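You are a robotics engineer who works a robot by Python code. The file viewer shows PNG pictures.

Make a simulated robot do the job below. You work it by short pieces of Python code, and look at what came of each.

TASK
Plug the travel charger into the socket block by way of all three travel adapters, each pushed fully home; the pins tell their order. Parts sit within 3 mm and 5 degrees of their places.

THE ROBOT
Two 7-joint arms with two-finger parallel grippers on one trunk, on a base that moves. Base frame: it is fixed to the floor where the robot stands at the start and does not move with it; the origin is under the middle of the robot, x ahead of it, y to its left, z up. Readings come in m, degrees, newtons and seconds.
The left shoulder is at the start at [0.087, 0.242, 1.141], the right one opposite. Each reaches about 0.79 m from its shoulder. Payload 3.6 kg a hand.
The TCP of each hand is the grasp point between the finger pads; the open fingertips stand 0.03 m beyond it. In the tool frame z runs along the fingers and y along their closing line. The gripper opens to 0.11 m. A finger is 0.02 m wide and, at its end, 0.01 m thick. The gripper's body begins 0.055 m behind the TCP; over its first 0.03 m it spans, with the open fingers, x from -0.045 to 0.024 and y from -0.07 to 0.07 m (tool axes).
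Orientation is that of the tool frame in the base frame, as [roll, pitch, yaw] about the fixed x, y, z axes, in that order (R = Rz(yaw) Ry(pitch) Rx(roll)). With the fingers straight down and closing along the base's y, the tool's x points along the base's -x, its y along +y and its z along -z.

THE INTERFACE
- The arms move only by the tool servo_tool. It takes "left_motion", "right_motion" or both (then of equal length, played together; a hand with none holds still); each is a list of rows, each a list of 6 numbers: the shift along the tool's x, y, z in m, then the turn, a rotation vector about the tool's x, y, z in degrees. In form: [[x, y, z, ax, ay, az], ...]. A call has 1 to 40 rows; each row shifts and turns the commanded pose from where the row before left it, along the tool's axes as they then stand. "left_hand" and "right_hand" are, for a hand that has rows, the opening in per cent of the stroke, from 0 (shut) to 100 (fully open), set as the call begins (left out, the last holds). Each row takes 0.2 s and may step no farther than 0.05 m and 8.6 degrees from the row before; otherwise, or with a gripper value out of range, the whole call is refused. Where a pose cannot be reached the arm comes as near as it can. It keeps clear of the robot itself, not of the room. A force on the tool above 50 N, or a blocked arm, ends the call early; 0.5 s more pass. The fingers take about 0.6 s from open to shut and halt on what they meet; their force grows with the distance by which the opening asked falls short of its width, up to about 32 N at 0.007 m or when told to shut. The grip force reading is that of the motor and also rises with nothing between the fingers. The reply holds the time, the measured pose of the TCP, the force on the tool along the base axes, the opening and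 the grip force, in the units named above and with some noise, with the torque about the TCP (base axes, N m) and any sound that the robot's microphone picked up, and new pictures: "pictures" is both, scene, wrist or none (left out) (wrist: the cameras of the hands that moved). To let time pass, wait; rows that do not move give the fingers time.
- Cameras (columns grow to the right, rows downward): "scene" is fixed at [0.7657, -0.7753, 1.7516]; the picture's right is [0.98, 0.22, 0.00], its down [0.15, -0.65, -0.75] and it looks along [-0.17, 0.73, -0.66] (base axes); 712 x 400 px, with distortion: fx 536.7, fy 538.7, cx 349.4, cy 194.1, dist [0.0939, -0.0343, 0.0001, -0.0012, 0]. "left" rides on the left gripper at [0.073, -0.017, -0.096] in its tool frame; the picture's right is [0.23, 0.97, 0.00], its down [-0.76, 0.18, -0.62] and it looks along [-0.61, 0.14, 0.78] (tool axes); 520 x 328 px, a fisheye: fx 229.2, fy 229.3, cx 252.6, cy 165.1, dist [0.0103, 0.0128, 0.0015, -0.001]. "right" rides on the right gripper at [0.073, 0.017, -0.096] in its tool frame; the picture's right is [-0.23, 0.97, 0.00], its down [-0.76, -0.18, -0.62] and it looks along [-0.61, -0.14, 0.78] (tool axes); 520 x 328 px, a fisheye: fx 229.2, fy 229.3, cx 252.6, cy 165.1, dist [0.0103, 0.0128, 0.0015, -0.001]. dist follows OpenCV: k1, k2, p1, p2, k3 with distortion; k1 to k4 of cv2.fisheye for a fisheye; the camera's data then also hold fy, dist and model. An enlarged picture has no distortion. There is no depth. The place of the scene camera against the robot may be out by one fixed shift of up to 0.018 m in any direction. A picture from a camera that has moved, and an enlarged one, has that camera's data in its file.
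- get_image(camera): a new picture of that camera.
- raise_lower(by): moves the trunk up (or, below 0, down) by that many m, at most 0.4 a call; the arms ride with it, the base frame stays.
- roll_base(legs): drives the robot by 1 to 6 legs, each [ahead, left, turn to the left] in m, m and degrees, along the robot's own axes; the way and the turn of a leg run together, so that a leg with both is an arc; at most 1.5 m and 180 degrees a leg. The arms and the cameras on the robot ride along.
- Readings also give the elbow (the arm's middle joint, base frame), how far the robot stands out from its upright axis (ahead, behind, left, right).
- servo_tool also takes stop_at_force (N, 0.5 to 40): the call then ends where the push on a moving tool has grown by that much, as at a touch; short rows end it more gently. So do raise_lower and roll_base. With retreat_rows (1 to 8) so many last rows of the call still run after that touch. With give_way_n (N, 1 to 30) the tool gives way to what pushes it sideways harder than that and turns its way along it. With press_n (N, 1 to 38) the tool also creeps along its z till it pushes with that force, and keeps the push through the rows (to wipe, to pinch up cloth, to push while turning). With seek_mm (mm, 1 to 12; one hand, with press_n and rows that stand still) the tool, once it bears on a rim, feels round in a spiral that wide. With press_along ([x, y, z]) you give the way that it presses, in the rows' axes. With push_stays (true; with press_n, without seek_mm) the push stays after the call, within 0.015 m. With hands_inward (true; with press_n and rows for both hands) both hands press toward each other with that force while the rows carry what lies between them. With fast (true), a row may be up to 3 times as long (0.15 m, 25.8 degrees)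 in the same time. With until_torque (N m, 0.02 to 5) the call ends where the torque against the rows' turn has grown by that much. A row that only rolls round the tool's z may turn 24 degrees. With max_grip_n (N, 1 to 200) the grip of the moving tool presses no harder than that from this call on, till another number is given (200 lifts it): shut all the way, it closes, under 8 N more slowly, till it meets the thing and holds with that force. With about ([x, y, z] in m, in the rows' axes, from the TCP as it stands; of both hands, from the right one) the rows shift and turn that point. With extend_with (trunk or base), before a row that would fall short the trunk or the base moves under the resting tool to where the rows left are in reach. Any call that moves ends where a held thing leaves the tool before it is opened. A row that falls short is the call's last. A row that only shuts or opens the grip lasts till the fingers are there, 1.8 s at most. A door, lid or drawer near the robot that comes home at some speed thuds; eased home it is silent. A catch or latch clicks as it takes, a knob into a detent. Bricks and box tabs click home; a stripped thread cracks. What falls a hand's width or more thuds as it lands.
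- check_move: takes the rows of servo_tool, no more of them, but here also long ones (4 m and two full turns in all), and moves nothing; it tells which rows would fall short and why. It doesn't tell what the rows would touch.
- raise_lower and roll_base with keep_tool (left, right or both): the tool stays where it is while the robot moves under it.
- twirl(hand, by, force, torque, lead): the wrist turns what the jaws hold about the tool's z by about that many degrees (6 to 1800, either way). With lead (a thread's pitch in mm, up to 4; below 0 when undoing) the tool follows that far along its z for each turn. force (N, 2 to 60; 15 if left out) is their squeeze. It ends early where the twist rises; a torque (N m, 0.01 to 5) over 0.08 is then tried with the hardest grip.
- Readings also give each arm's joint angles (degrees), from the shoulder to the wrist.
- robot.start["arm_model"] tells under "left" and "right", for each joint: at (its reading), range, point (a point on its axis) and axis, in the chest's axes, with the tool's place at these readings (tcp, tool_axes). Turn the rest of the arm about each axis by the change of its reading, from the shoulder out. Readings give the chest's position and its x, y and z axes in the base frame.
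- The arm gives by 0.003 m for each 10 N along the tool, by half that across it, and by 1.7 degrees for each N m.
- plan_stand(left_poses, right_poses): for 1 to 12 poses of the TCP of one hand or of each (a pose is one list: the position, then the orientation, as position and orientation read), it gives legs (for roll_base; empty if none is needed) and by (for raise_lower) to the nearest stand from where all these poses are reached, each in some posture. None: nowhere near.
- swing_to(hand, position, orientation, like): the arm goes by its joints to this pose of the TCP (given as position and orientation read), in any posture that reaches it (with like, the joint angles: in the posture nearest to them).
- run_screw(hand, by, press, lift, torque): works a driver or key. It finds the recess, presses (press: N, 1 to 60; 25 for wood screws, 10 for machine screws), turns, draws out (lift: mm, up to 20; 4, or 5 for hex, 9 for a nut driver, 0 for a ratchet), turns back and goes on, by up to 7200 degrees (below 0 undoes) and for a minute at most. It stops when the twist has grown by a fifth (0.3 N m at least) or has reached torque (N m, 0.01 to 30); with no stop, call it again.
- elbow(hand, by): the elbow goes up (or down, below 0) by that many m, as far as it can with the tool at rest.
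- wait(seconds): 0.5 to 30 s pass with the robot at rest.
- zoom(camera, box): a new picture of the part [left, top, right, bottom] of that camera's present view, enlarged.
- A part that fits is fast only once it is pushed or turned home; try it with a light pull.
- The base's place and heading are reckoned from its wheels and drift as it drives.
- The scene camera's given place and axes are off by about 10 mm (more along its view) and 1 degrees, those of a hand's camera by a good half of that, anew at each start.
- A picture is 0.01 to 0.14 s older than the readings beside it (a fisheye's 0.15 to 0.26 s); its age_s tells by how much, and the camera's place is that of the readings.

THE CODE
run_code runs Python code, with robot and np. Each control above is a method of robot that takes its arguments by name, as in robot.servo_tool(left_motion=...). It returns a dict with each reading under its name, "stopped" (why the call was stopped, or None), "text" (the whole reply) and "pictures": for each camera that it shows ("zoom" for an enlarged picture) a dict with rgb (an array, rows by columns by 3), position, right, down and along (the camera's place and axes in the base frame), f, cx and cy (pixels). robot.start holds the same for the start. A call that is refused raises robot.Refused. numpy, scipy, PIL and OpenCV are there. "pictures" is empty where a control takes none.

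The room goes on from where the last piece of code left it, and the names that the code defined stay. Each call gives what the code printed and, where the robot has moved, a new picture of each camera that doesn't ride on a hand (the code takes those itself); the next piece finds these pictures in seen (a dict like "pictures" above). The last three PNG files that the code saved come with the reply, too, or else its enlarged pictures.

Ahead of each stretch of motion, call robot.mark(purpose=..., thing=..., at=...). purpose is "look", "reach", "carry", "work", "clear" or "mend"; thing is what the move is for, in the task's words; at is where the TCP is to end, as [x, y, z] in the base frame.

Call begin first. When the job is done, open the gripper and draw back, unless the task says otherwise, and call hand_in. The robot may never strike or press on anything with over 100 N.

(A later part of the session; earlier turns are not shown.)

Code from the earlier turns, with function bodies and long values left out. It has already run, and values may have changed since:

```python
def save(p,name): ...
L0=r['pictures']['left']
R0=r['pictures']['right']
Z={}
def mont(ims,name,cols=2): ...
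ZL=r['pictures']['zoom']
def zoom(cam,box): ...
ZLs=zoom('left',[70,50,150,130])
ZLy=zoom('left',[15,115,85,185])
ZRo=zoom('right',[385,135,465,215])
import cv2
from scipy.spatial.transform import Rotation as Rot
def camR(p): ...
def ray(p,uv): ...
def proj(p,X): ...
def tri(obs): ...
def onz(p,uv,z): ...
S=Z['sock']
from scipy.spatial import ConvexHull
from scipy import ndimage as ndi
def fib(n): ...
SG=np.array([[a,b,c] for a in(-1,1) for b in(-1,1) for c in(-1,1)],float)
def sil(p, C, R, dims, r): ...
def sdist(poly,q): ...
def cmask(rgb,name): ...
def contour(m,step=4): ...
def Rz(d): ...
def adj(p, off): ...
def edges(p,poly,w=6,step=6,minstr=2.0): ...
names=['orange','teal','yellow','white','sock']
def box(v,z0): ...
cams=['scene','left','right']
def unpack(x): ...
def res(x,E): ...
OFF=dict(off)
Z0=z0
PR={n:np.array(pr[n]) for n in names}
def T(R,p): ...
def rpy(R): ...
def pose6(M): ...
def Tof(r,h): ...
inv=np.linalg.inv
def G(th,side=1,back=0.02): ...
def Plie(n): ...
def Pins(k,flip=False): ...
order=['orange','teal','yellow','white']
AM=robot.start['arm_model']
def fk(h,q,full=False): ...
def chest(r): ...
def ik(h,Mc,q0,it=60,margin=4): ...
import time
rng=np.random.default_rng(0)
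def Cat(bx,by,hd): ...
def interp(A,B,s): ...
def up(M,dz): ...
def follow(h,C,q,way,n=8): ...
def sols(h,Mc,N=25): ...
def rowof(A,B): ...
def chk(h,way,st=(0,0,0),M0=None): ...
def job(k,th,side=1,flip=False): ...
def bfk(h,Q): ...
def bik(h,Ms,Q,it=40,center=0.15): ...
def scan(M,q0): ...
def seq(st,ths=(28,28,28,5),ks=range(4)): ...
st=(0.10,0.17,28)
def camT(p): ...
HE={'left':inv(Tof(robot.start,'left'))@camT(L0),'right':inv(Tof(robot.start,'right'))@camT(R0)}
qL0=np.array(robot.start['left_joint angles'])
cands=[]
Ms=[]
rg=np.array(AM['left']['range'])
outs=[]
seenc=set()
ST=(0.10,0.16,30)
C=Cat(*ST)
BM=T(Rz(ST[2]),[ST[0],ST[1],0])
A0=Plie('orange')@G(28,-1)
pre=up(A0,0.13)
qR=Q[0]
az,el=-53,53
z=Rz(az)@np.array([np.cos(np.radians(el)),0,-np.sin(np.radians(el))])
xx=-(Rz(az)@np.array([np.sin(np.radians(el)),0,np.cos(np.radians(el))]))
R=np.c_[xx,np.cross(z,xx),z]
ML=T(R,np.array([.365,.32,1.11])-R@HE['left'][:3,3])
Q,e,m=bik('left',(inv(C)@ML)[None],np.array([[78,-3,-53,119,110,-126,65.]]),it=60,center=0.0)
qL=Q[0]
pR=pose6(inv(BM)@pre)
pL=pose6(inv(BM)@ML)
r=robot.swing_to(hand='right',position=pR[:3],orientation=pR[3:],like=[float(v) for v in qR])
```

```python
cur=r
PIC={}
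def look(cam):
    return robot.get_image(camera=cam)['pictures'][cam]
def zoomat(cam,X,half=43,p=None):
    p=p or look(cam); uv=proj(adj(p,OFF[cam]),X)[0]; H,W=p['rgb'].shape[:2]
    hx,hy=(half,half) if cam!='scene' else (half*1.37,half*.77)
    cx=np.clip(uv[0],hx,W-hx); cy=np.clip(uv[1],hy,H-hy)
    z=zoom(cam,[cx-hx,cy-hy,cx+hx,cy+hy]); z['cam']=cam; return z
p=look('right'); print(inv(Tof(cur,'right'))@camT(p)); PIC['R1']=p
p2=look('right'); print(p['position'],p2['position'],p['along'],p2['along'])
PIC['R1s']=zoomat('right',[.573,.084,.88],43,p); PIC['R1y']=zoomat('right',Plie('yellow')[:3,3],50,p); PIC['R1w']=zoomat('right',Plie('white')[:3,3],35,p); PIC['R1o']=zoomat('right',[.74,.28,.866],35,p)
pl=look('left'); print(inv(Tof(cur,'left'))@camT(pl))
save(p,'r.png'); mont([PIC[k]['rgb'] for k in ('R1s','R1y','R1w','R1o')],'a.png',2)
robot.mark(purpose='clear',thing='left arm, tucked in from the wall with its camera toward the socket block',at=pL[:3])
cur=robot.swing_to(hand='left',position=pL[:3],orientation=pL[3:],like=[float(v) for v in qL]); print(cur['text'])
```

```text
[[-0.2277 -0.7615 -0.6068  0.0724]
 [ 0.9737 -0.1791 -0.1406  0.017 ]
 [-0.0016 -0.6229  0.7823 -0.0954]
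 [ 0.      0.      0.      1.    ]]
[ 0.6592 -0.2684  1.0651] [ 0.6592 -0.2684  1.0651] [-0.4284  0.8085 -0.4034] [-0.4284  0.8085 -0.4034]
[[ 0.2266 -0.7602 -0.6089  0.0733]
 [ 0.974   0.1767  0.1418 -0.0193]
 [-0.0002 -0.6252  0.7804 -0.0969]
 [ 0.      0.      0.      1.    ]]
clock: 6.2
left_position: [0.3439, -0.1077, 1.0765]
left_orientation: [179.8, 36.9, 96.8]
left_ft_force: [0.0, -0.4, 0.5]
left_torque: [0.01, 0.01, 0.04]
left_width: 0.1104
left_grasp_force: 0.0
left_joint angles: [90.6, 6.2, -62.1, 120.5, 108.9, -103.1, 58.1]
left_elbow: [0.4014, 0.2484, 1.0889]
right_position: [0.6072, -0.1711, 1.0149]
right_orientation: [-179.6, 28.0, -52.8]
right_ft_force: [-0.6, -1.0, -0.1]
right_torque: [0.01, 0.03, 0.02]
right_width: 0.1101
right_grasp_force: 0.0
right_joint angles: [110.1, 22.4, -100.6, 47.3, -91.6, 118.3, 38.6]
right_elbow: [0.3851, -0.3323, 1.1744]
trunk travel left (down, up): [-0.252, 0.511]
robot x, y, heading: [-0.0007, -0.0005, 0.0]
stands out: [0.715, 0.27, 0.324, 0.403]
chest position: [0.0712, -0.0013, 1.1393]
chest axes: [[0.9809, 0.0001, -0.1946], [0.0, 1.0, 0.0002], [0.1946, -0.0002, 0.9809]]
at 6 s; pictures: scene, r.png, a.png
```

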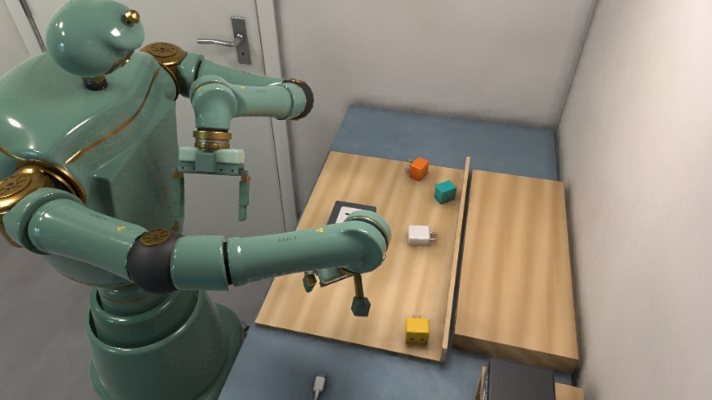

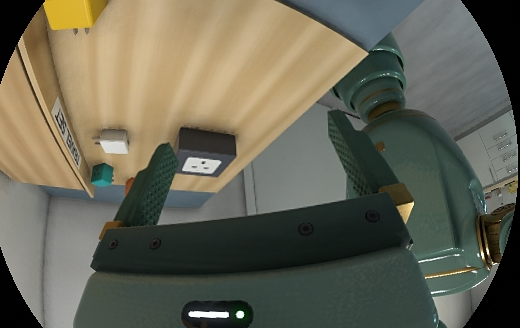

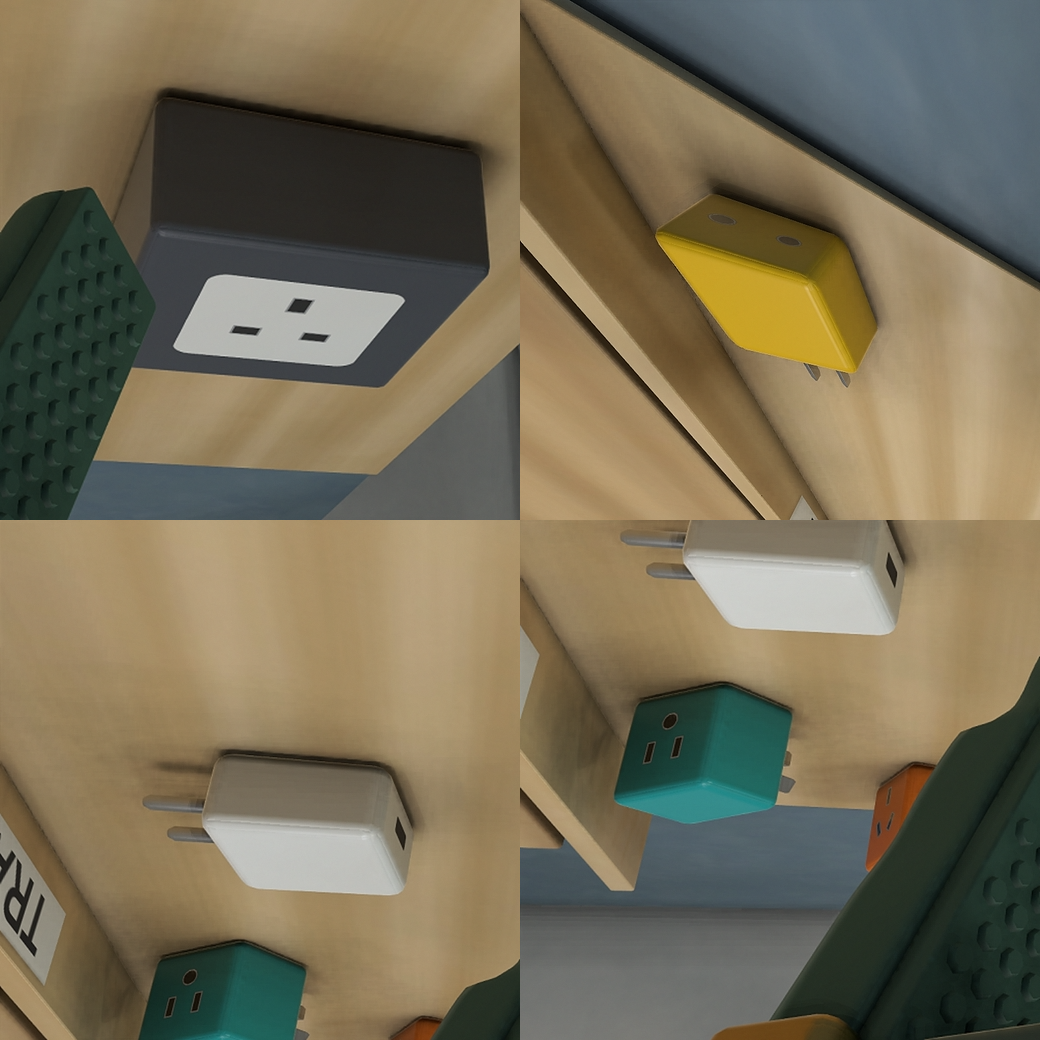

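```python
def seq2(st,ths=(26,28,28,5)):
    w=[]
    for k in range(4):
        j=job(k,ths[k],-1); w+=j+[j[-1]@T(np.eye(3),[0,0,-.07])]
    return w
for st in [(0.115,0.14,28),(0.12,0.135,28),(0.125,0.13,28),(0.11,0.13,30),(0.12,0.12,30),(0.13,0.15,24),(0.105,0.13,28)]:
    B_=T(Rz(st[2]),[st[0],st[1],0]); el=(B_@np.r_[cur['left_elbow'],1])[:3]; sh=(B_@np.array([.09,-.242,1.14,1]))[:3]
    wr=(Plie('orange')@G(26,-1)@np.array([0,0,-.19,1]))[:3]
    print(st,el,round(np.linalg.norm(wr-sh),3),chk('right',seq2(st),st,Tof(cur,'right'))['text'][:200])
pl=look('left'); print(inv(Tof(cur,'left'))@camT(pl)); save(pl,'l.png')
```

```text
(0.115, 0.14, 28) [0.3528 0.5478 1.0889] 0.581 every row is in reach
(0.12, 0.135, 28) [0.3578 0.5428 1.0889] 0.579 every row is in reach
(0.125, 0.13, 28) [0.3628 0.5378 1.0889] 0.578 every row is in reach
(0.11, 0.13, 30) [0.3334 0.5458 1.0889] 0.582 every row is in reach
(0.12, 0.12, 30) [0.3434 0.5358 1.0889] 0.579 every row is in reach
(0.13, 0.15, 24) [0.3957 0.5402 1.0889] 0.58 every row is in reach
(0.105, 0.13, 28) [0.3428 0.5378 1.0889] 0.594 every row is in reach
[[ 0.228  -0.7612 -0.6071  0.0718]
 [ 0.9736  0.1767  0.1442 -0.0173]
 [-0.0025 -0.624   0.7814 -0.0958]
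 [ 0.      0.      0.      1.    ]]
at 6 s; pictures: scene, l.png
```

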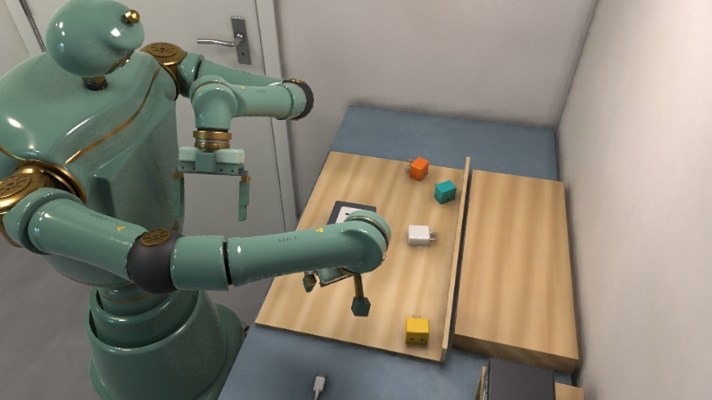

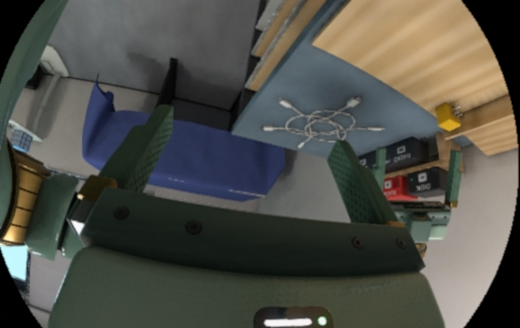

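```python
ST=(0.112,0.135,29); hh=np.radians(ST[2]/2)
al=(Rz(-ST[2]/2)@np.array([ST[0],ST[1],0]))[:2]/(np.sin(hh)/hh); print(al)
BM=T(Rz(ST[2]),[ST[0],ST[1],0])
robot.mark(purpose='reach',thing='orange travel adapter',at=[float(v) for v in (BM@Tof(cur,'right'))[:3,3]])
cur=robot.roll_base(legs=[[float(al[0]),float(al[1]),ST[2]]]); print(cur['text'])
pl=look('left'); prr=look('right'); mont([pl['rgb'],prr['rgb']],'a.png')
print(inv(Tof(cur,'left'))@camT(pl)); print(inv(Tof(cur,'right'))@camT(prr))
```

```text
[0.1438 0.1038]
clock: 8.9
left_position: [0.4697, 0.211, 1.0757]
left_orientation: [179.9, 37.1, 125.8]
left_ft_force: [0.4, -0.1, 0.4]
left_torque: [0.0, 0.01, 0.02]
left_width: 0.1104
left_grasp_force: 0.0
left_joint angles: [90.4, 6.3, -62.1, 120.6, 108.8, -103.1, 58.1]
left_elbow: [0.3456, 0.5501, 1.0915]
right_position: [0.7315, 0.283, 1.0142]
right_orientation: [-179.8, 28.0, -24.1]
right_ft_force: [0.0, -0.4, 0.3]
right_torque: [-0.03, 0.0, -0.03]
right_width: 0.1101
right_grasp_force: 0.0
right_joint angles: [110.1, 22.4, -100.7, 47.2, -91.6, 118.4, 38.6]
right_elbow: [0.6134, 0.0301, 1.1725]
trunk travel left (down, up): [-0.252, 0.511]
robot x, y, heading: [0.1208, 0.1399, 28.8]
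stands out: [0.716, 0.304, 0.325, 0.402]
chest position: [0.1779, 0.1727, 1.1374]
chest axes: [[0.8599, 0.4715, -0.1956], [-0.4808, 0.8768, -0.0004], [0.1713, 0.0944, 0.9807]]
[[ 0.2259 -0.762  -0.6069  0.0714]
 [ 0.9742  0.1769  0.1405 -0.0172]
 [ 0.0003 -0.6229  0.7823 -0.0952]
 [ 0.      0.      0.      1.    ]]
[[-0.2277 -0.7613 -0.6072  0.0716]
 [ 0.9737 -0.1786 -0.1413  0.0168]
 [-0.0009 -0.6234  0.7819 -0.0953]
 [ 0.      0.      0.      1.    ]]
at 9 s; pictures: scene, a.png
```

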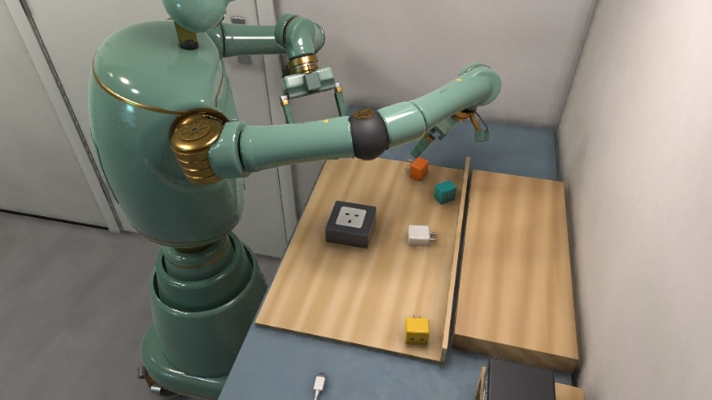

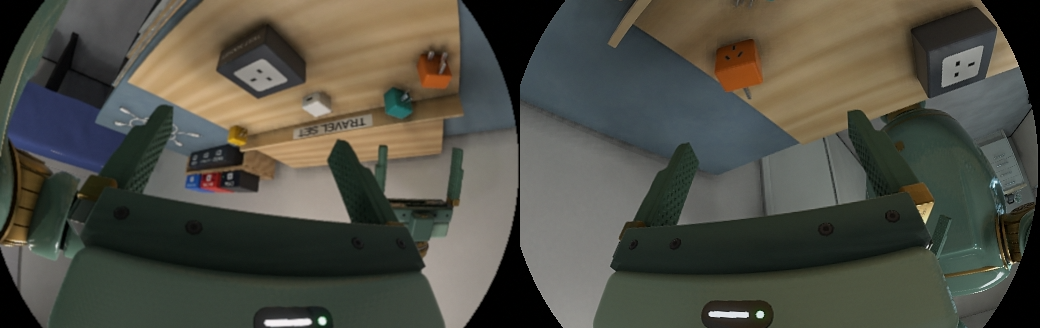

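```python
PIC['L2']=pl; PIC['R2']=prr; TR2=Tof(cur,'right'); TL2=Tof(cur,'left')
PIC['L2s']=zoomat('left',[.573,.084,.875],50,pl); PIC['L2o']=zoomat('left',Plie('orange')[:3,3],32,pl); PIC['L2t']=zoomat('left',Plie('teal')[:3,3],32,pl); PIC['L2w']=zoomat('left',Plie('white')[:3,3],32,pl); PIC['L2y']=zoomat('left',Plie('yellow')[:3,3],25,pl)
PIC['R2o']=zoomat('right',Plie('orange')[:3,3],43,prr); PIC['R2s']=zoomat('right',[.573,.084,.875],50,prr); PIC['R2t']=zoom('right',[180,0,280,20])
PIC['L2f']=zoomat('left',(TR2@[0,0,0.0,1])[:3],55,pl)
mont([PIC[k]['rgb'] for k in ('L2s','L2o','L2t','R2s','R2o','R2t')],'a.png',3)
PIC['R2f1']=zoom('right',[120,125,200,205]); PIC['R2f2']=zoom('right',[305,95,385,175])
mont([PIC[k]['rgb'] for k in ('L2w','L2y','L2f','R2f1','R2f2')],'b.png',3)
```

```text
at 9 s; pictures: a.png, b.png
```

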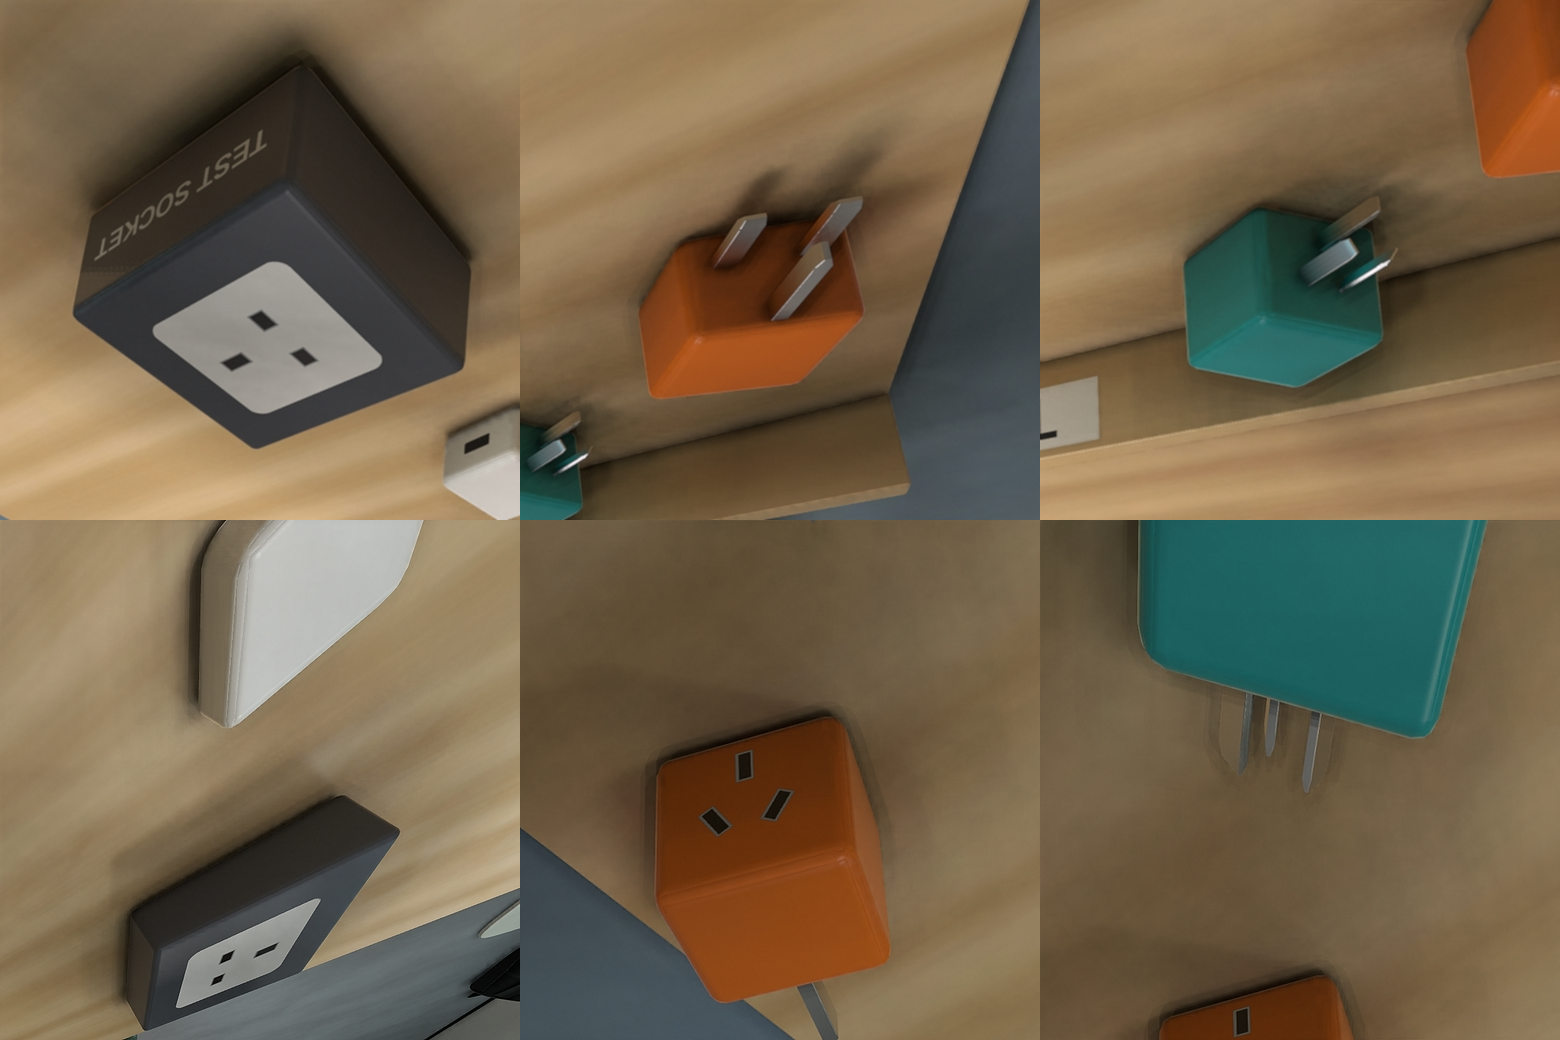

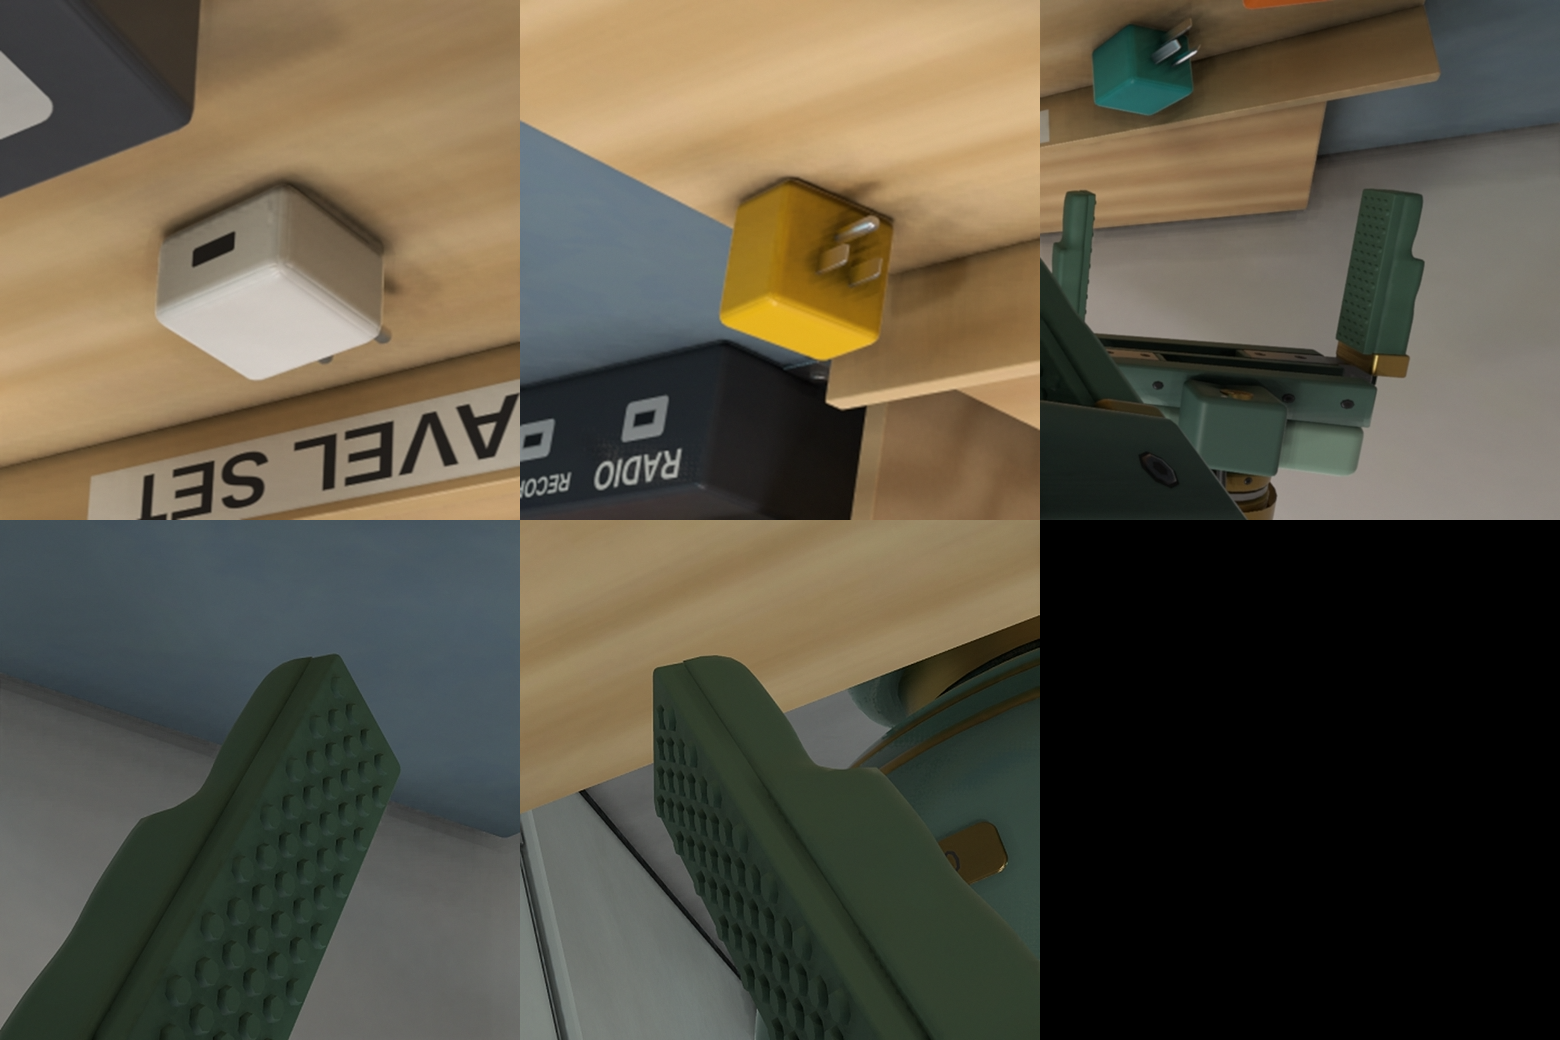

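```python
def X6(v): return T(Rot.from_rotvec(v[3:6]).as_matrix(),v[:3])
class BA:
    def __init__(s): s.v={};s.mu={};s.sg={};s.blocks=[]
    def add(s,n,v,sg,mu=None):
        s.v[n]=np.array(v,float); s.mu[n]=np.array(v if mu is None else mu,float); s.sg[n]=np.ones(len(s.v[n]))*sg
    def solve(s,free=None,it=5,blocks=None):
        bl=[b for b in (blocks or s.blocks) if free is None or set(b['dep'])&set(free)]
        free=[n for n in s.v if (free is None or n in free)]; idx={};k=0
        for n in free: idx[n]=k;k+=len(s.v[n])
        for _ in range(it):
            H=np.zeros((k,k));g=np.zeros(k)
            for n in free:
                i=idx[n]+np.arange(len(s.v[n])); H[i,i]+=1/s.sg[n]**2; g[i]+=(s.v[n]-s.mu[n])/s.sg[n]**2
            for b in bl:
                r=b['f'](s.v)
                if len(r)==0: continue
                cols=[];J=[]
                for n in b['dep']:
                    if n not in idx: continue
                    for j in range(len(s.v[n])):
                        h=min(1e-5,s.sg[n][j]*.01); s.v[n][j]+=h; J.append((b['f'](s.v)-r)/h); s.v[n][j]-=h; cols.append(idx[n]+j)
                J=np.array(J).T; w=b.get('w',1)/(1+(r/b.get('c',1.5))**2)
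                H[np.ix_(cols,cols)]+=J.T@(J*w[:,None]); g[cols]+=J.T@(w*r)
            d=-np.linalg.solve(H,g)
            for n in free: s.v[n]+=d[idx[n]:idx[n]+len(s.v[n])]
        Cv=np.sqrt(np.diag(np.linalg.inv(H))); s.sd={n:Cv[idx[n]:idx[n]+len(s.v[n])] for n in free}
ba=BA()
for c in cams: ba.add('c_'+c,OFF[c],[.012,.012,.015,.012,.012,.012] if c=='scene' else [.0035]*3+[.007]*3,np.zeros(6))
ba.add('e0',np.zeros(6),[.01,.01,.0003,.0003,.0003,.015]); ba.add('z0',[Z0],.02)
for n in names: ba.add('p_'+n,[PR[n][0],PR[n][1],np.radians(PR[n][2])],[.03,.03,.2])
ba.add('d_ad',[.033,.043,.043,.0035],[.003,.003,.003,.001]); ba.add('d_white',[.046,.042,.028,.004],[.003,.003,.003,.001]); ba.add('d_sock',[.098,.098,.045,.003],[.004,.004,.004,.001])
DN=dict(orange='d_ad',teal='d_ad',yellow='d_ad',white='d_white',sock='d_sock')
def view(name,cam,epoch0=False):
    if cam!='scene' and 'v_'+name not in ba.v: ba.add('v_'+name,np.zeros(6),[.0007]*3+[.0015]*3)
    dep=['c_'+cam]+(['v_'+name] if cam!='scene' else [])+(['e0'] if epoch0 and cam!='scene' else [])
    def K(v,p):
        M=p.get('_T')
        if M is None: M=p['_T']=camT(p)
        if cam!='scene':
            M=M@X6(v['v_'+name])
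            if epoch0: M=X6(v['e0'])@M
        return M@X6(v['c_'+cam])
    return dict(dep=dep,K=K,cam=cam,name=name)
def lying(n):
    return dict(dep=['p_'+n,'z0',DN[n]],dn=DN[n],n=n,P=lambda v:T(Rz(np.degrees(v['p_'+n][2])),[v['p_'+n][0],v['p_'+n][1],v['z0'][0]+v[DN[n]][2]/2]))
def pin(p,K,X):
    c=(np.atleast_2d(X)-K[:3,3])@K[:3,:3]; return np.c_[p['f']*c[:,0]/c[:,2]+p['cx'],p['f']*c[:,1]/c[:,2]+p['cy']]
AN=np.linspace(0,2*np.pi,24,endpoint=False)
def silpts(p,K,P,d):
    cs=P[:3,3]+(SG*(d[:3]/2-d[3]))@P[:3,:3].T; D=cs-K[:3,3]; D/=np.linalg.norm(D,axis=1)[:,None]
    e1=np.cross(D,K[:3,1]); e1/=np.linalg.norm(e1,axis=1)[:,None]; e2=np.cross(D,e1)
    return pin(p,K,(cs[:,None]+d[3]*(np.cos(AN)[None,:,None]*e1[:,None]+np.sin(AN)[None,:,None]*e2[:,None])).reshape(-1,3))
def outline(p,V,O,v=None):
    v=v or ba.v; uv=silpts(p,V['K'](v,p),O['P'](v),v[O['dn']]); return uv[ConvexHull(uv).vertices]
def edges2(p,poly,w,name,step=6,skip=None):
    if '_lab' not in p:
        f=cv2.GaussianBlur(p['rgb'].astype(np.float32),(0,0),0.9); s_=f.sum(2,keepdims=True)+25
        p['_lab']=np.concatenate([f/s_*100,np.log(s_)*10],2)
    lab=p['_lab']; wt=np.array([1,1,1,0.35 if name in('orange','teal','yellow') else 0.8])
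    cl=np.vstack([poly,poly[:1]]); s=np.r_[0,np.cumsum(np.linalg.norm(np.diff(cl,axis=0),axis=1))]
    out=[];N=[]; t=np.arange(-w-1,w+1.01,.25)
    for si in np.arange(0,s[-1],step):
        k=min(np.searchsorted(s,si,side='right')-1,len(poly)-1); e=cl[k+1]-cl[k]; L=np.linalg.norm(e); q=cl[k]+e*(si-s[k])/L; n=np.array([e[1],-e[0]])/L
        P=q+np.outer(t,n)
        if P.min()<1 or P[:,0].max()>lab.shape[1]-2 or P[:,1].max()>lab.shape[0]-2: continue
        if skip is not None and skip(q): continue
        v=np.stack([ndi.map_coordinates(lab[...,c],[P[:,1],P[:,0]],order=1) for c in range(4)],1)*wt
        g=np.linalg.norm(v[8:]-v[:-8],axis=1); j=np.argmax(g)
        if g[j]>1.2 and 0<j<len(g)-1: out.append(P[j+4]);N.append(n)
    return np.array(out).reshape(-1,2),np.array(N).reshape(-1,2)
def addsil(p,V,O,skip=None,w=0.25):
    b=dict(dep=V['dep']+O['dep'],p=p,V=V,O=O,skip=skip,w=w,c=1.0,kind='sil',E=np.zeros((0,2)),N=np.zeros((0,2)))
    def f(v):
        uv=silpts(p,V['K'](v,p),O['P'](v),v[O['dn']]); return ((b['E']*b['N']).sum(1)-(b['N']@uv.T).max(1))/1.0
    b['f']=f; ba.blocks.append(b); return b
def redetect(w,blocks=None):
    for b in blocks or ba.blocks:
        if b['kind']=='sil': b['E'],b['N']=edges2(b['p'],outline(b['p'],b['V'],b['O']),w,b['O']['n'],skip=b['skip'])
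def addpt(p,V,O,X,dep,uv,sg=0.7,c=4):
    uv=np.array(uv,float).reshape(-1,2)
    def f(v):
        P=O['P'](v); return ((pin(p,V['K'](v,p),np.atleast_2d(X(v))@P[:3,:3].T+P[:3,3])-uv)/sg).ravel()
    b=dict(dep=list(dict.fromkeys(V['dep']+O['dep']+dep)),f=f,c=c,kind='pt',p=p,V=V,O=O,uv=uv); ba.blocks.append(b); return b
def blob(p,uv,rad=22):
    g=p['rgb'].astype(float).max(2); x,y=int(uv[0]),int(uv[1]); x0,y0=max(x-rad,0),max(y-rad,0); w=cv2.GaussianBlur(g[y0:y+rad+1,x0:x+rad+1],(0,0),.7)
    c=w[y-y0,x-x0]; m=w<(c+np.percentile(w,60))/2; l,_=ndi.label(m); k=l[y-y0,x-x0]; cy,cx=ndi.center_of_mass(ndi.binary_fill_holes(l==k)); return np.array([cx+x0,cy+y0])
VS=view('S','scene'); VL0=view('L0','left',True); VR0=view('R0','right',True); VR1=view('R1','right',True); VL2=view('L2','left'); VR2=view('R2','right')
O={n:lying(n) for n in names}
for n,p,V in [('orange',Z['orange'],VS),('orange',ZL,VL0),('orange',ZRo,VR0),('teal',Z['teal'],VS),('teal',ZL,VL0),('yellow',Z['yellow'],VS),('yellow',ZLy,VL0),('white',Z['white'],VS),('sock',S,VS),('sock',ZLs,VL0),
  ('yellow',PIC['R1y'],VR1),('white',PIC['R1w'],VR1),('teal',PIC['R1o'],VR1),('sock',PIC['L2s'],VL2),('orange',PIC['L2o'],VL2),('teal',PIC['L2t'],VL2),('white',PIC['L2w'],VL2),('yellow',PIC['L2y'],VL2),('orange',PIC['R2o'],VR2),('sock',PIC['R2s'],VR2),('teal',PIC['R2t'],VR2)]: addsil(p,V,O[n])
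addsil(PIC['R1s'],VR1,O['sock'],skip=lambda q:q[0]<160 and q[1]>200)
# hole patterns: half spacing, offset of the pair, offset of the earth
ba.add('h_uk',[.0111,.0074,-.0148],[.0002,.002,.002]); ba.add('h_au',[.0069,.004,-.011],.002); ba.add('h_us',[.00635,.004,-.008],.002); ba.add('h_eu',[.0095,0,0],.002)
Xuk=lambda v:[[-v['h_uk'][0],v['h_uk'][1],v['d_sock'][2]/2],[v['h_uk'][0],v['h_uk'][1],v['d_sock'][2]/2],[0,v['h_uk'][2],v['d_sock'][2]/2]]
def Xh(k,m=3): return lambda v:[[-v['d_ad'][0]/2,v[k][0],v[k][1]],[-v['d_ad'][0]/2,-v[k][0],v[k][1]],[-v['d_ad'][0]/2,0,v[k][2]]][:m]
for p,V,uv in [(S,VS,[(323,147),(380,156),(338,192)]),(ZLs,VL0,[(295,291),(306,340),(245,303)]),(PIC['R1s'],VR1,[(315,338),(245,330),(300,306)]),(PIC['L2s'],VL2,[(262,320),(304,357),(236,362)]),(PIC['R2s'],VR2,[(218,459),(226,437),(265,430)])]:
    u=[blob(p,a,12 if p is PIC['R2s'] else 22) for a in uv]; print(np.round(np.array(u)-uv,1).ravel()); addpt(p,V,O['sock'],Xuk,['h_uk'],u)
addpt(Z['orange'],VS,O['orange'],Xh('h_au'),['h_au'],[(390,237),(413,212.5),(397,262)],1)
addpt(PIC['R2o'],VR2,O['orange'],Xh('h_au'),['h_au'],[(258,285),(195.5,301.5),(224,246)],1)
addpt(Z['teal'],VS,O['teal'],Xh('h_us'),['h_us'],[(374.5,229.5),(412.5,215),(388.5,254.5)],1)
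addpt(PIC['R1o'],VR1,O['teal'],Xh('h_us'),['h_us'],[(157,226.5),(129.5,232.5),(149.5,201)],1)
addpt(Z['yellow'],VS,O['yellow'],Xh('h_eu',2),['h_eu'],[(303,274),(392,278.5)],1)
addpt(PIC['R1y'],VR1,O['yellow'],Xh('h_eu',2),['h_eu'],[(270,241),(202.5,219)],1)
# the right hand's own fingertips
ba.add('fing',[.01,0.0,.03],[.001,.001,.0005])
def heK(v,p,cam='right'): return T(camR(dict(right=HEN[cam][0],down=HEN[cam][1],along=HEN[cam][2])),HEN[cam][3])@X6(v['c_'+cam])
HEN={'right':(np.array([-.2282,.9736,-.001]),np.array([-.7614,-.179,-.6231]),np.array([-.6068,-.1414,.7822]),np.array([.0726,.017,-.0956]))}
VH=dict(dep=['c_right'],K=heK); OI=dict(dep=[],P=lambda v:np.eye(4))
for p,sy,uv in [(PIC['R2f1'],-1,[(338,134),(402,249)]),(PIC['R2f2'],1,[(133,147),(135,293)])]:
    addpt(p,VH,OI,lambda v,sy=sy:[[sx*v['fing'][0],sy*(.05505+v['fing'][1]),v['fing'][2]] for sx in(1,-1)],['fing'],uv,3)
t0=time.time()
for b in ba.blocks:
    if b['kind']=='pt': b['c']=30
ba.solve(it=3)
for b in ba.blocks:
    if b['kind']=='pt': b['c']=4
for w in (10,6,4,3): redetect(w); ba.solve(it=3)
print(time.time()-t0)
for n in ba.v: print(n,ba.v[n],ba.sd[n])
for b in ba.blocks: print(b['kind'],b['V'].get('name'),b['O'].get('n'),round(float(np.median(np.abs(b['f'](ba.v)))),2),end='; ')
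```

```text
[ 0.  -0.6  0.2 -0.2 -0.3 -0.5]
[-0.2 -0.2 -0.9  0.  -0.4  0.5]
[-1.  -1.1  0.3  0.1 -0.7 -0.5]
[ 0.4  0.4 -0.6 -0.5 -0.2 -0.4]
[-0.7  0.2  0.5 -0.4  0.6 -0.1]
7.387892007827759
c_scene [ 0.0049 -0.0105 -0.0024 -0.0085 -0.0025  0.0068] [0.0024 0.0013 0.0031 0.0009 0.0017 0.0016]
c_left [-0.0044 -0.0013 -0.0028 -0.0001  0.0056  0.01  ] [0.0009 0.0011 0.0009 0.0014 0.0019 0.0014]
c_right [ 0.0027 -0.003  -0.0084 -0.005   0.0047 -0.0119] [0.0004 0.0004 0.0012 0.0014 0.0019 0.0013]
e0 [ 0.0051  0.0046 -0.0003 -0.      0.0001  0.0024] [0.001  0.0013 0.0003 0.0003 0.0003 0.0016]
z0 [0.8531] [0.0008]
p_orange [0.7037 0.3255 2.7483] [0.0009 0.0008 0.0038]
p_teal [0.7771 0.2497 2.2689] [0.001  0.0009 0.0036]
p_yellow [ 0.7592 -0.1621  1.7367] [0.001  0.0013 0.0039]
p_white [0.732 0.096 0.237] [0.0009 0.0009 0.0084]
p_sock [ 0.5746  0.0913 -0.0218] [0.0007 0.0008 0.0023]
d_ad [0.0336 0.0433 0.0434 0.0043] [0.0002 0.0001 0.0002 0.0002]
d_white [0.0447 0.0407 0.0267 0.003 ] [0.0003 0.0006 0.0003 0.0004]
d_sock [0.0992 0.0991 0.0461 0.0052] [0.0003 0.0003 0.0002 0.0003]
v_L0 [-0.     -0.0005  0.0006  0.0005  0.0011 -0.0004] [0.0007 0.0006 0.0006 0.0012 0.0013 0.0012]
v_R0 [-0.      0.0002  0.     -0.0003 -0.0002  0.0003] [0.0007 0.0006 0.0007 0.0014 0.0013 0.0014]
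v_R1 [-0.0001 -0.0007  0.0005  0.0005 -0.0011 -0.0001] [0.0007 0.0005 0.0007 0.0012 0.0012 0.0011]
v_L2 [-0.0002  0.0005 -0.0007 -0.0005 -0.0008  0.0009] [0.0007 0.0006 0.0006 0.0012 0.0013 0.0012]
v_R2 [ 0.0002  0.0005 -0.0008 -0.0005  0.0014 -0.0005] [0.0007 0.0006 0.0006 0.0013 0.0013 0.0011]
h_uk [ 0.011   0.0072 -0.0148] [0.0001 0.0001 0.0002]
h_au [ 0.0068  0.0038 -0.0104] [0.0001 0.0002 0.0003]
h_us [ 0.0064  0.0036 -0.0083] [0.0002 0.0002 0.0003]
h_eu [ 0.0095 -0.0005  0.    ] [0.0001 0.0003 0.002 ]
fing [ 0.0099 -0.0002  0.03  ] [0.0002 0.0005 0.0005]
sil S orange 0.26; sil L0 orange 0.43; sil R0 orange 0.3; sil S teal 0.53; sil L0 teal 0.49; sil S yellow 0.53; sil L0 yellow 0.25; sil S white 0.98; sil S sock 0.31; sil L0 sock 0.25; sil R1 yellow 0.27; sil R1 white 1.1; sil R1 teal 0.3; sil L2 sock 0.23; sil L2 orange 0.65; sil L2 teal 0.71; sil L2 white 1.05; sil L2 yellow 0.25; sil R2 orange 0.39; sil R2 sock 0.28; sil R2 teal 0.6; sil R1 sock 0.4; pt S sock 0.33; pt L0 sock 0.12; pt R1 sock 0.14; pt L2 sock 0.31; pt R2 sock 0.45; pt S orange 0.6; pt R2 orange 0.28; pt S teal 0.44; pt R1 teal 0.2; pt S yellow 0.4; pt R1 yellow 0.44; pt None None 0.44; pt None None 0.37;
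at 9 s; pictures: none, as the robot has not moved
```

```python
def over(b,size=380,dots=True):
    p=b['p']; pl=outline(p,b['V'],b['O']); im=p['rgb'].copy(); cv2.polylines(im,[(pl*16).astype(np.int32)],True,(255,0,255),1,cv2.LINE_AA,4)
    if dots:
        for e in b['E']: im[int(round(e[1])),int(round(e[0]))]=(0,255,0)
    cx,cy=np.clip(pl.mean(0).astype(int),0,[im.shape[1],im.shape[0]]); h=size//2; return np.pad(im,((h,h),(h,h),(0,0)))[cy:cy+size,cx:cx+size]
bw=[b for b in ba.blocks if b['kind']=='sil' and b['O']['n']=='white']
ba.v['p_white'][2]=np.radians(7.5); ba.v['d_white'][:]=[.047,.042,.027,.004]
for w in (8,5,3): redetect(w,bw); ba.solve(['p_white','d_white'],it=3)
redetect(3); ba.solve(it=3)
print(ba.v['p_white'],ba.v['d_white'],ba.v['c_right'],ba.v['z0'],ba.v['p_orange'])
mont([over(b) for b in ba.blocks if b['kind']=='sil' and (b['O']['n'] in('white','orange') or b['V']['name'] in('L2',))][:12],'a.png',4)
```

```text
[0.7319 0.0975 0.1688] [0.0465 0.0425 0.027  0.0036] [ 0.0027 -0.003  -0.0084 -0.0053  0.0048 -0.0121] [0.8531] [0.7037 0.3255 2.7466]
at 9 s; pictures: a.png
```

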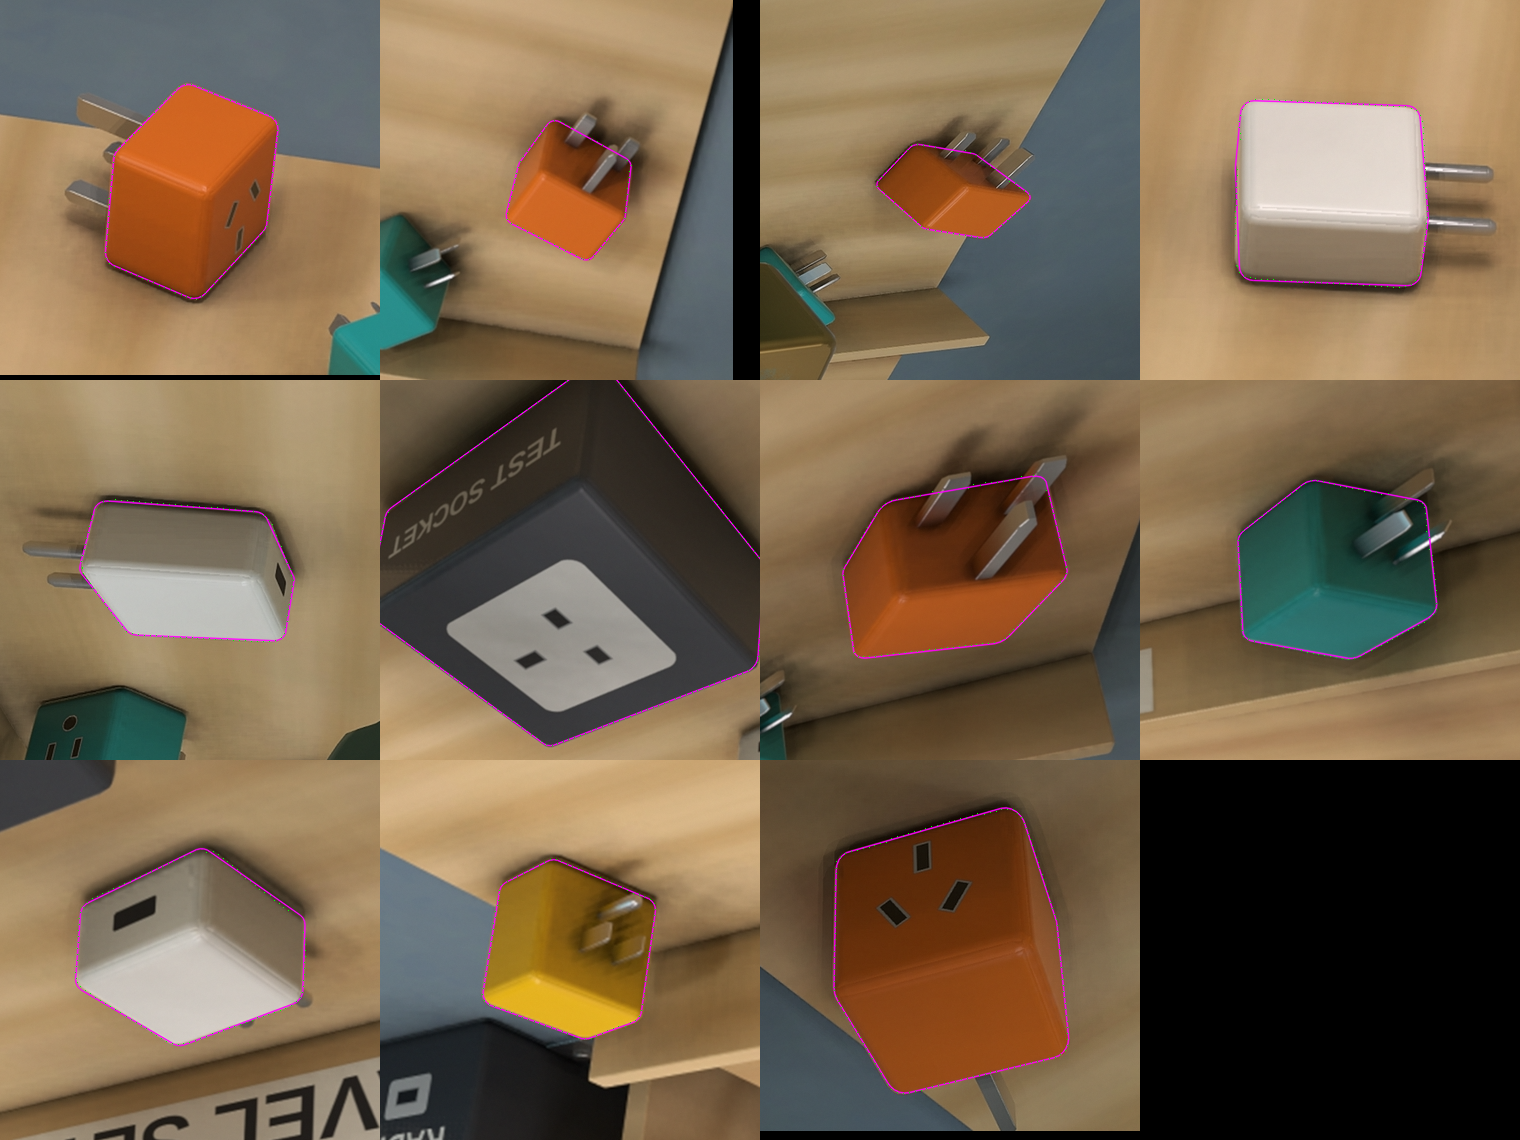

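```python
def path(way,v=0.035,w=7.5,ease=True,blend=0.25):
    # rows along the waypoints, corners rounded, eased at both ends
    seg=[max(np.linalg.norm(b[:3,3]-a[:3,3])/v,np.degrees(Rot.from_matrix(a[:3,:3].T@b[:3,:3]).magnitude())/w,1e-3) for a,b in zip(way[:-1],way[1:])]
    cum=np.r_[0,np.cumsum(seg)]; L=cum[-1]
    def raw(s):
        k=min(np.searchsorted(cum,s,side='right')-1,len(seg)-1); return interp(way[k],way[k+1],(s-cum[k])/seg[k])
    def at(s):
        for k in range(1,len(seg)):
            b=min(seg[k-1]*.45,seg[k]*.45,blend*8)
            if abs(s-cum[k])<b:
                t=(s-cum[k]+b)/(2*b); return interp(interp(raw(cum[k]-b),way[k],t),interp(way[k],raw(cum[k]+b),t),t)
        return raw(s)
    n=max(2,int(np.ceil(L+ (1.6 if ease else 0))))
    sp=np.ones(n)
    if ease and n>=4: sp[0]=.5; sp[-1]=.3; sp[-2]=.7
    ss=np.cumsum(sp)/sp.sum()*L
    Ms=[way[0]]+[at(min(s,L)) for s in ss]
    return [rowof(a,b) for a,b in zip(Ms[:-1],Ms[1:])]
def brief(r,h='right'):
    print('stopped:',r['stopped'],'| pos',r[h+'_position'],r[h+'_orientation'],'F',r[h+'_ft_force'],'tq',r[h+'_torque'],'w',r[h+'_width'],'grip',r[h+'_grasp_force'],'q',r[h+'_joint angles'],'elbow',r[h+'_elbow'])
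    extra=[l for l in r['text'].split('\n') if not l.startswith(('left_','right_','clock','trunk','robot x','stands','chest'))]
    if extra: print('   ',extra)
def go(way,hand=None,h='right',v=0.035,w=7.5,check=True,**kw):
    global cur
    rows=path([Tof(cur,h)]+way,v,w)
    if check:
        c=robot.check_move(**{h+'_motion':rows})['text']
        if 'every row' not in c: print('CHECK:',c); return None
    a={h+'_motion':rows}
    if hand is not None: a[h+'_hand']=hand
    cur=robot.servo_tool(**a,**kw); brief(cur,h); print('   rows',len(rows),'left over (tool axes)',np.array(rowof(Tof(cur,h),way[-1]))*[1e3,1e3,1e3,1,1,1]); return cur
def xyz(M): return [float(a) for a in M[:3,3]]
def Tr(x,y,z): return T(np.eye(3),[x,y,z])
TH=27
GR=Tr(-0.002,0,0)@G(TH,-1,0.018)
A=O['orange']['P'](ba.v)@GR
robot.mark(purpose='reach',thing='orange travel adapter',at=xyz(A))
go([A@Tr(0,0,-.085),A@Tr(0,0,-.045)],hand=64)
def sync():
    for c in cams: OFF[c]=ba.v['c_'+c].copy()
sync()
p=look('right'); PIC['R3o']=zoomat('right',O['orange']['P'](ba.v)[:3,3],60,p); VR3=view('R3','right'); TR3=Tof(cur,'right')
b=addsil(PIC['R3o'],VR3,O['orange']); 
PIC['L3o']=zoomat('left',O['orange']['P'](ba.v)[:3,3]+[0,0,.02],43)
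mont([p['rgb'],over(b,520),PIC['L3o']['rgb']],'a.png',3); print(inv(TR3)@camT(p))
```

```text
stopped: None | pos [0.7307, 0.3124, 0.9312] [-180.0, 27.0, -22.8] F [0.0, -0.5, 0.5] tq [-0.01, -0.02, -0.01] w 0.0699 grip 0.0 q [100.5, 13.2, -102.0, 34.3, -90.9, 111.7, 34.4] elbow [0.5995, 0.0813, 1.1304]
    ["right joints allow a turn about the tool's z of: [140.0, -200.0]"]
   rows 5 left over (tool axes) [ 0.6525 -1.6878 -0.1295 -0.0776 -0.     -0.1522]
[[-0.2262 -0.7604 -0.6087  0.0719]
 [ 0.9741 -0.1763 -0.1418  0.0163]
 [ 0.0005 -0.625   0.7806 -0.0955]
 [ 0.      0.      0.      1.    ]]
at 10 s; pictures: scene, a.png
```

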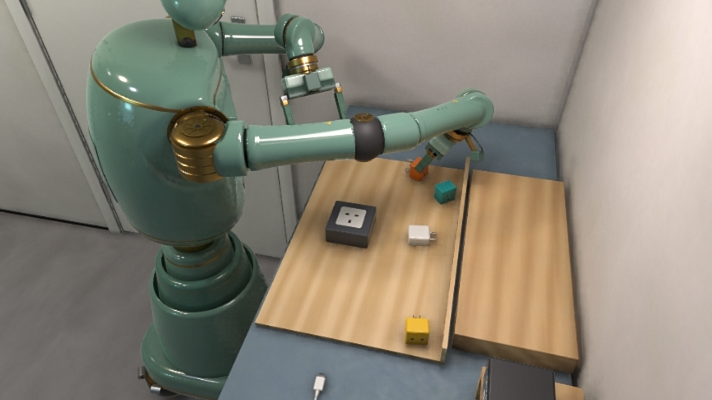

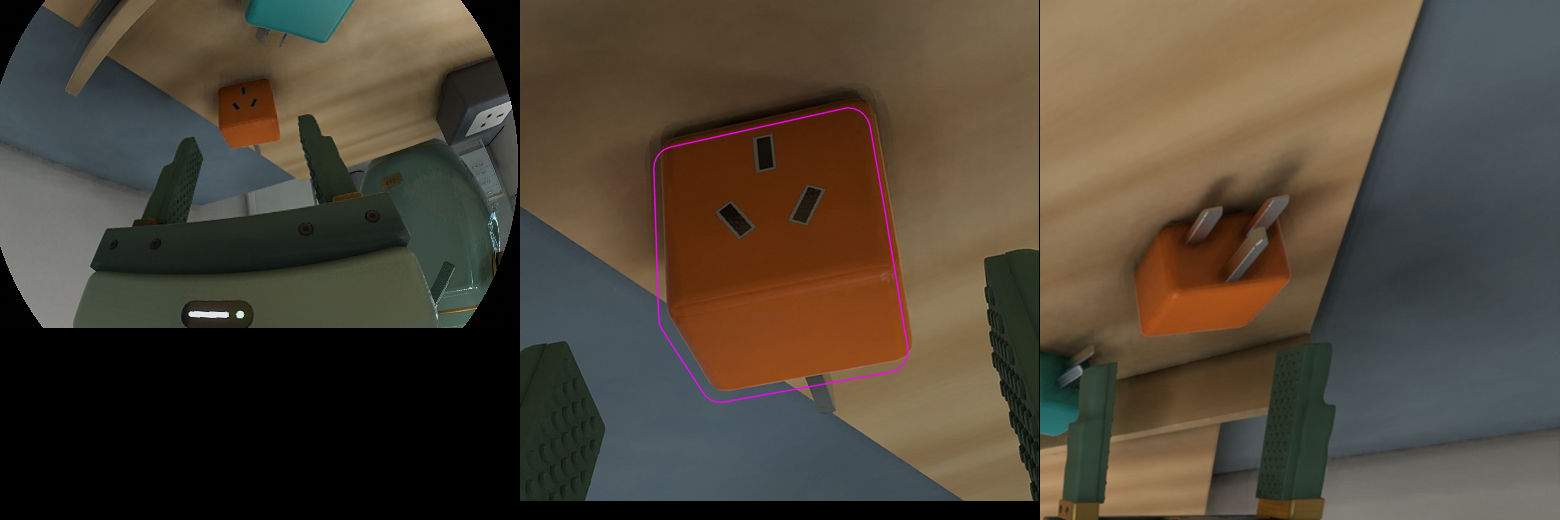

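```python
p2=look('right'); print(p['position'],p2['position'],p['along'],p2['along'])
ba.blocks.remove(b)
PIC['R3o']=zoomat('right',O['orange']['P'](ba.v)[:3,3],60,p2)
b=addsil(PIC['R3o'],VR3,O['orange'])
im0=over(b,520)
def heP(p,V,Ob,v=None):
    # pose of a part in the tool frame, as this hand's own camera sees it
    v=v or ba.v; return heK(v,p)@inv(V['K'](v,p))@Ob['P'](v)
for w in (14,6,3): redetect(w,[b]); ba.solve(['v_R3'],it=4)
print('view alone',ba.v['v_R3'])
ba.solve(it=3); redetect(3); ba.solve(it=3)
for n in ('c_right','c_left','z0','p_orange','p_sock','v_R2','v_R3','v_R1','v_L2'): print(n,ba.v[n])
mont([im0,over(b,520)],'a.png')
Pt=heP(PIC['R3o'],VR3,O['orange']); print('grasp in tool frame',np.array(rowof(np.eye(4),Pt@GR)))
print('by readings',np.array(rowof(Tof(cur,'right'),O['orange']['P'](ba.v)@GR)))
```

```text
[0.8234 0.2557 0.9836] [0.8234 0.2557 0.9836] [-0.7718  0.4782 -0.4192] [-0.7718  0.4782 -0.4192]
view alone [-0.001   0.0023 -0.0019 -0.0015 -0.0006  0.0009]
c_right [ 0.0028 -0.0029 -0.0091 -0.005   0.0041 -0.0118]
c_left [-0.0049 -0.0017 -0.0026  0.      0.0057  0.0098]
z0 [0.8522]
p_orange [0.7034 0.325  2.746 ]
p_sock [ 0.5741  0.0906 -0.021 ]
v_R2 [ 0.0006 -0.0002  0.     -0.0001  0.0021 -0.    ]
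v_R3 [-0.0005  0.0015 -0.0013 -0.0009 -0.0006 -0.0004]
v_R1 [-0.0001 -0.0013  0.0007  0.0009 -0.0007  0.0002]
v_L2 [-0.0003  0.0003 -0.0007 -0.0002 -0.0009  0.0008]
grasp in tool frame [ 0.0023  0.0005  0.0479 -0.227   0.1593 -0.0053]
by readings [ 0.001  -0.001   0.0458 -0.0604  0.     -0.1185]
at 10 s; pictures: a.png
```

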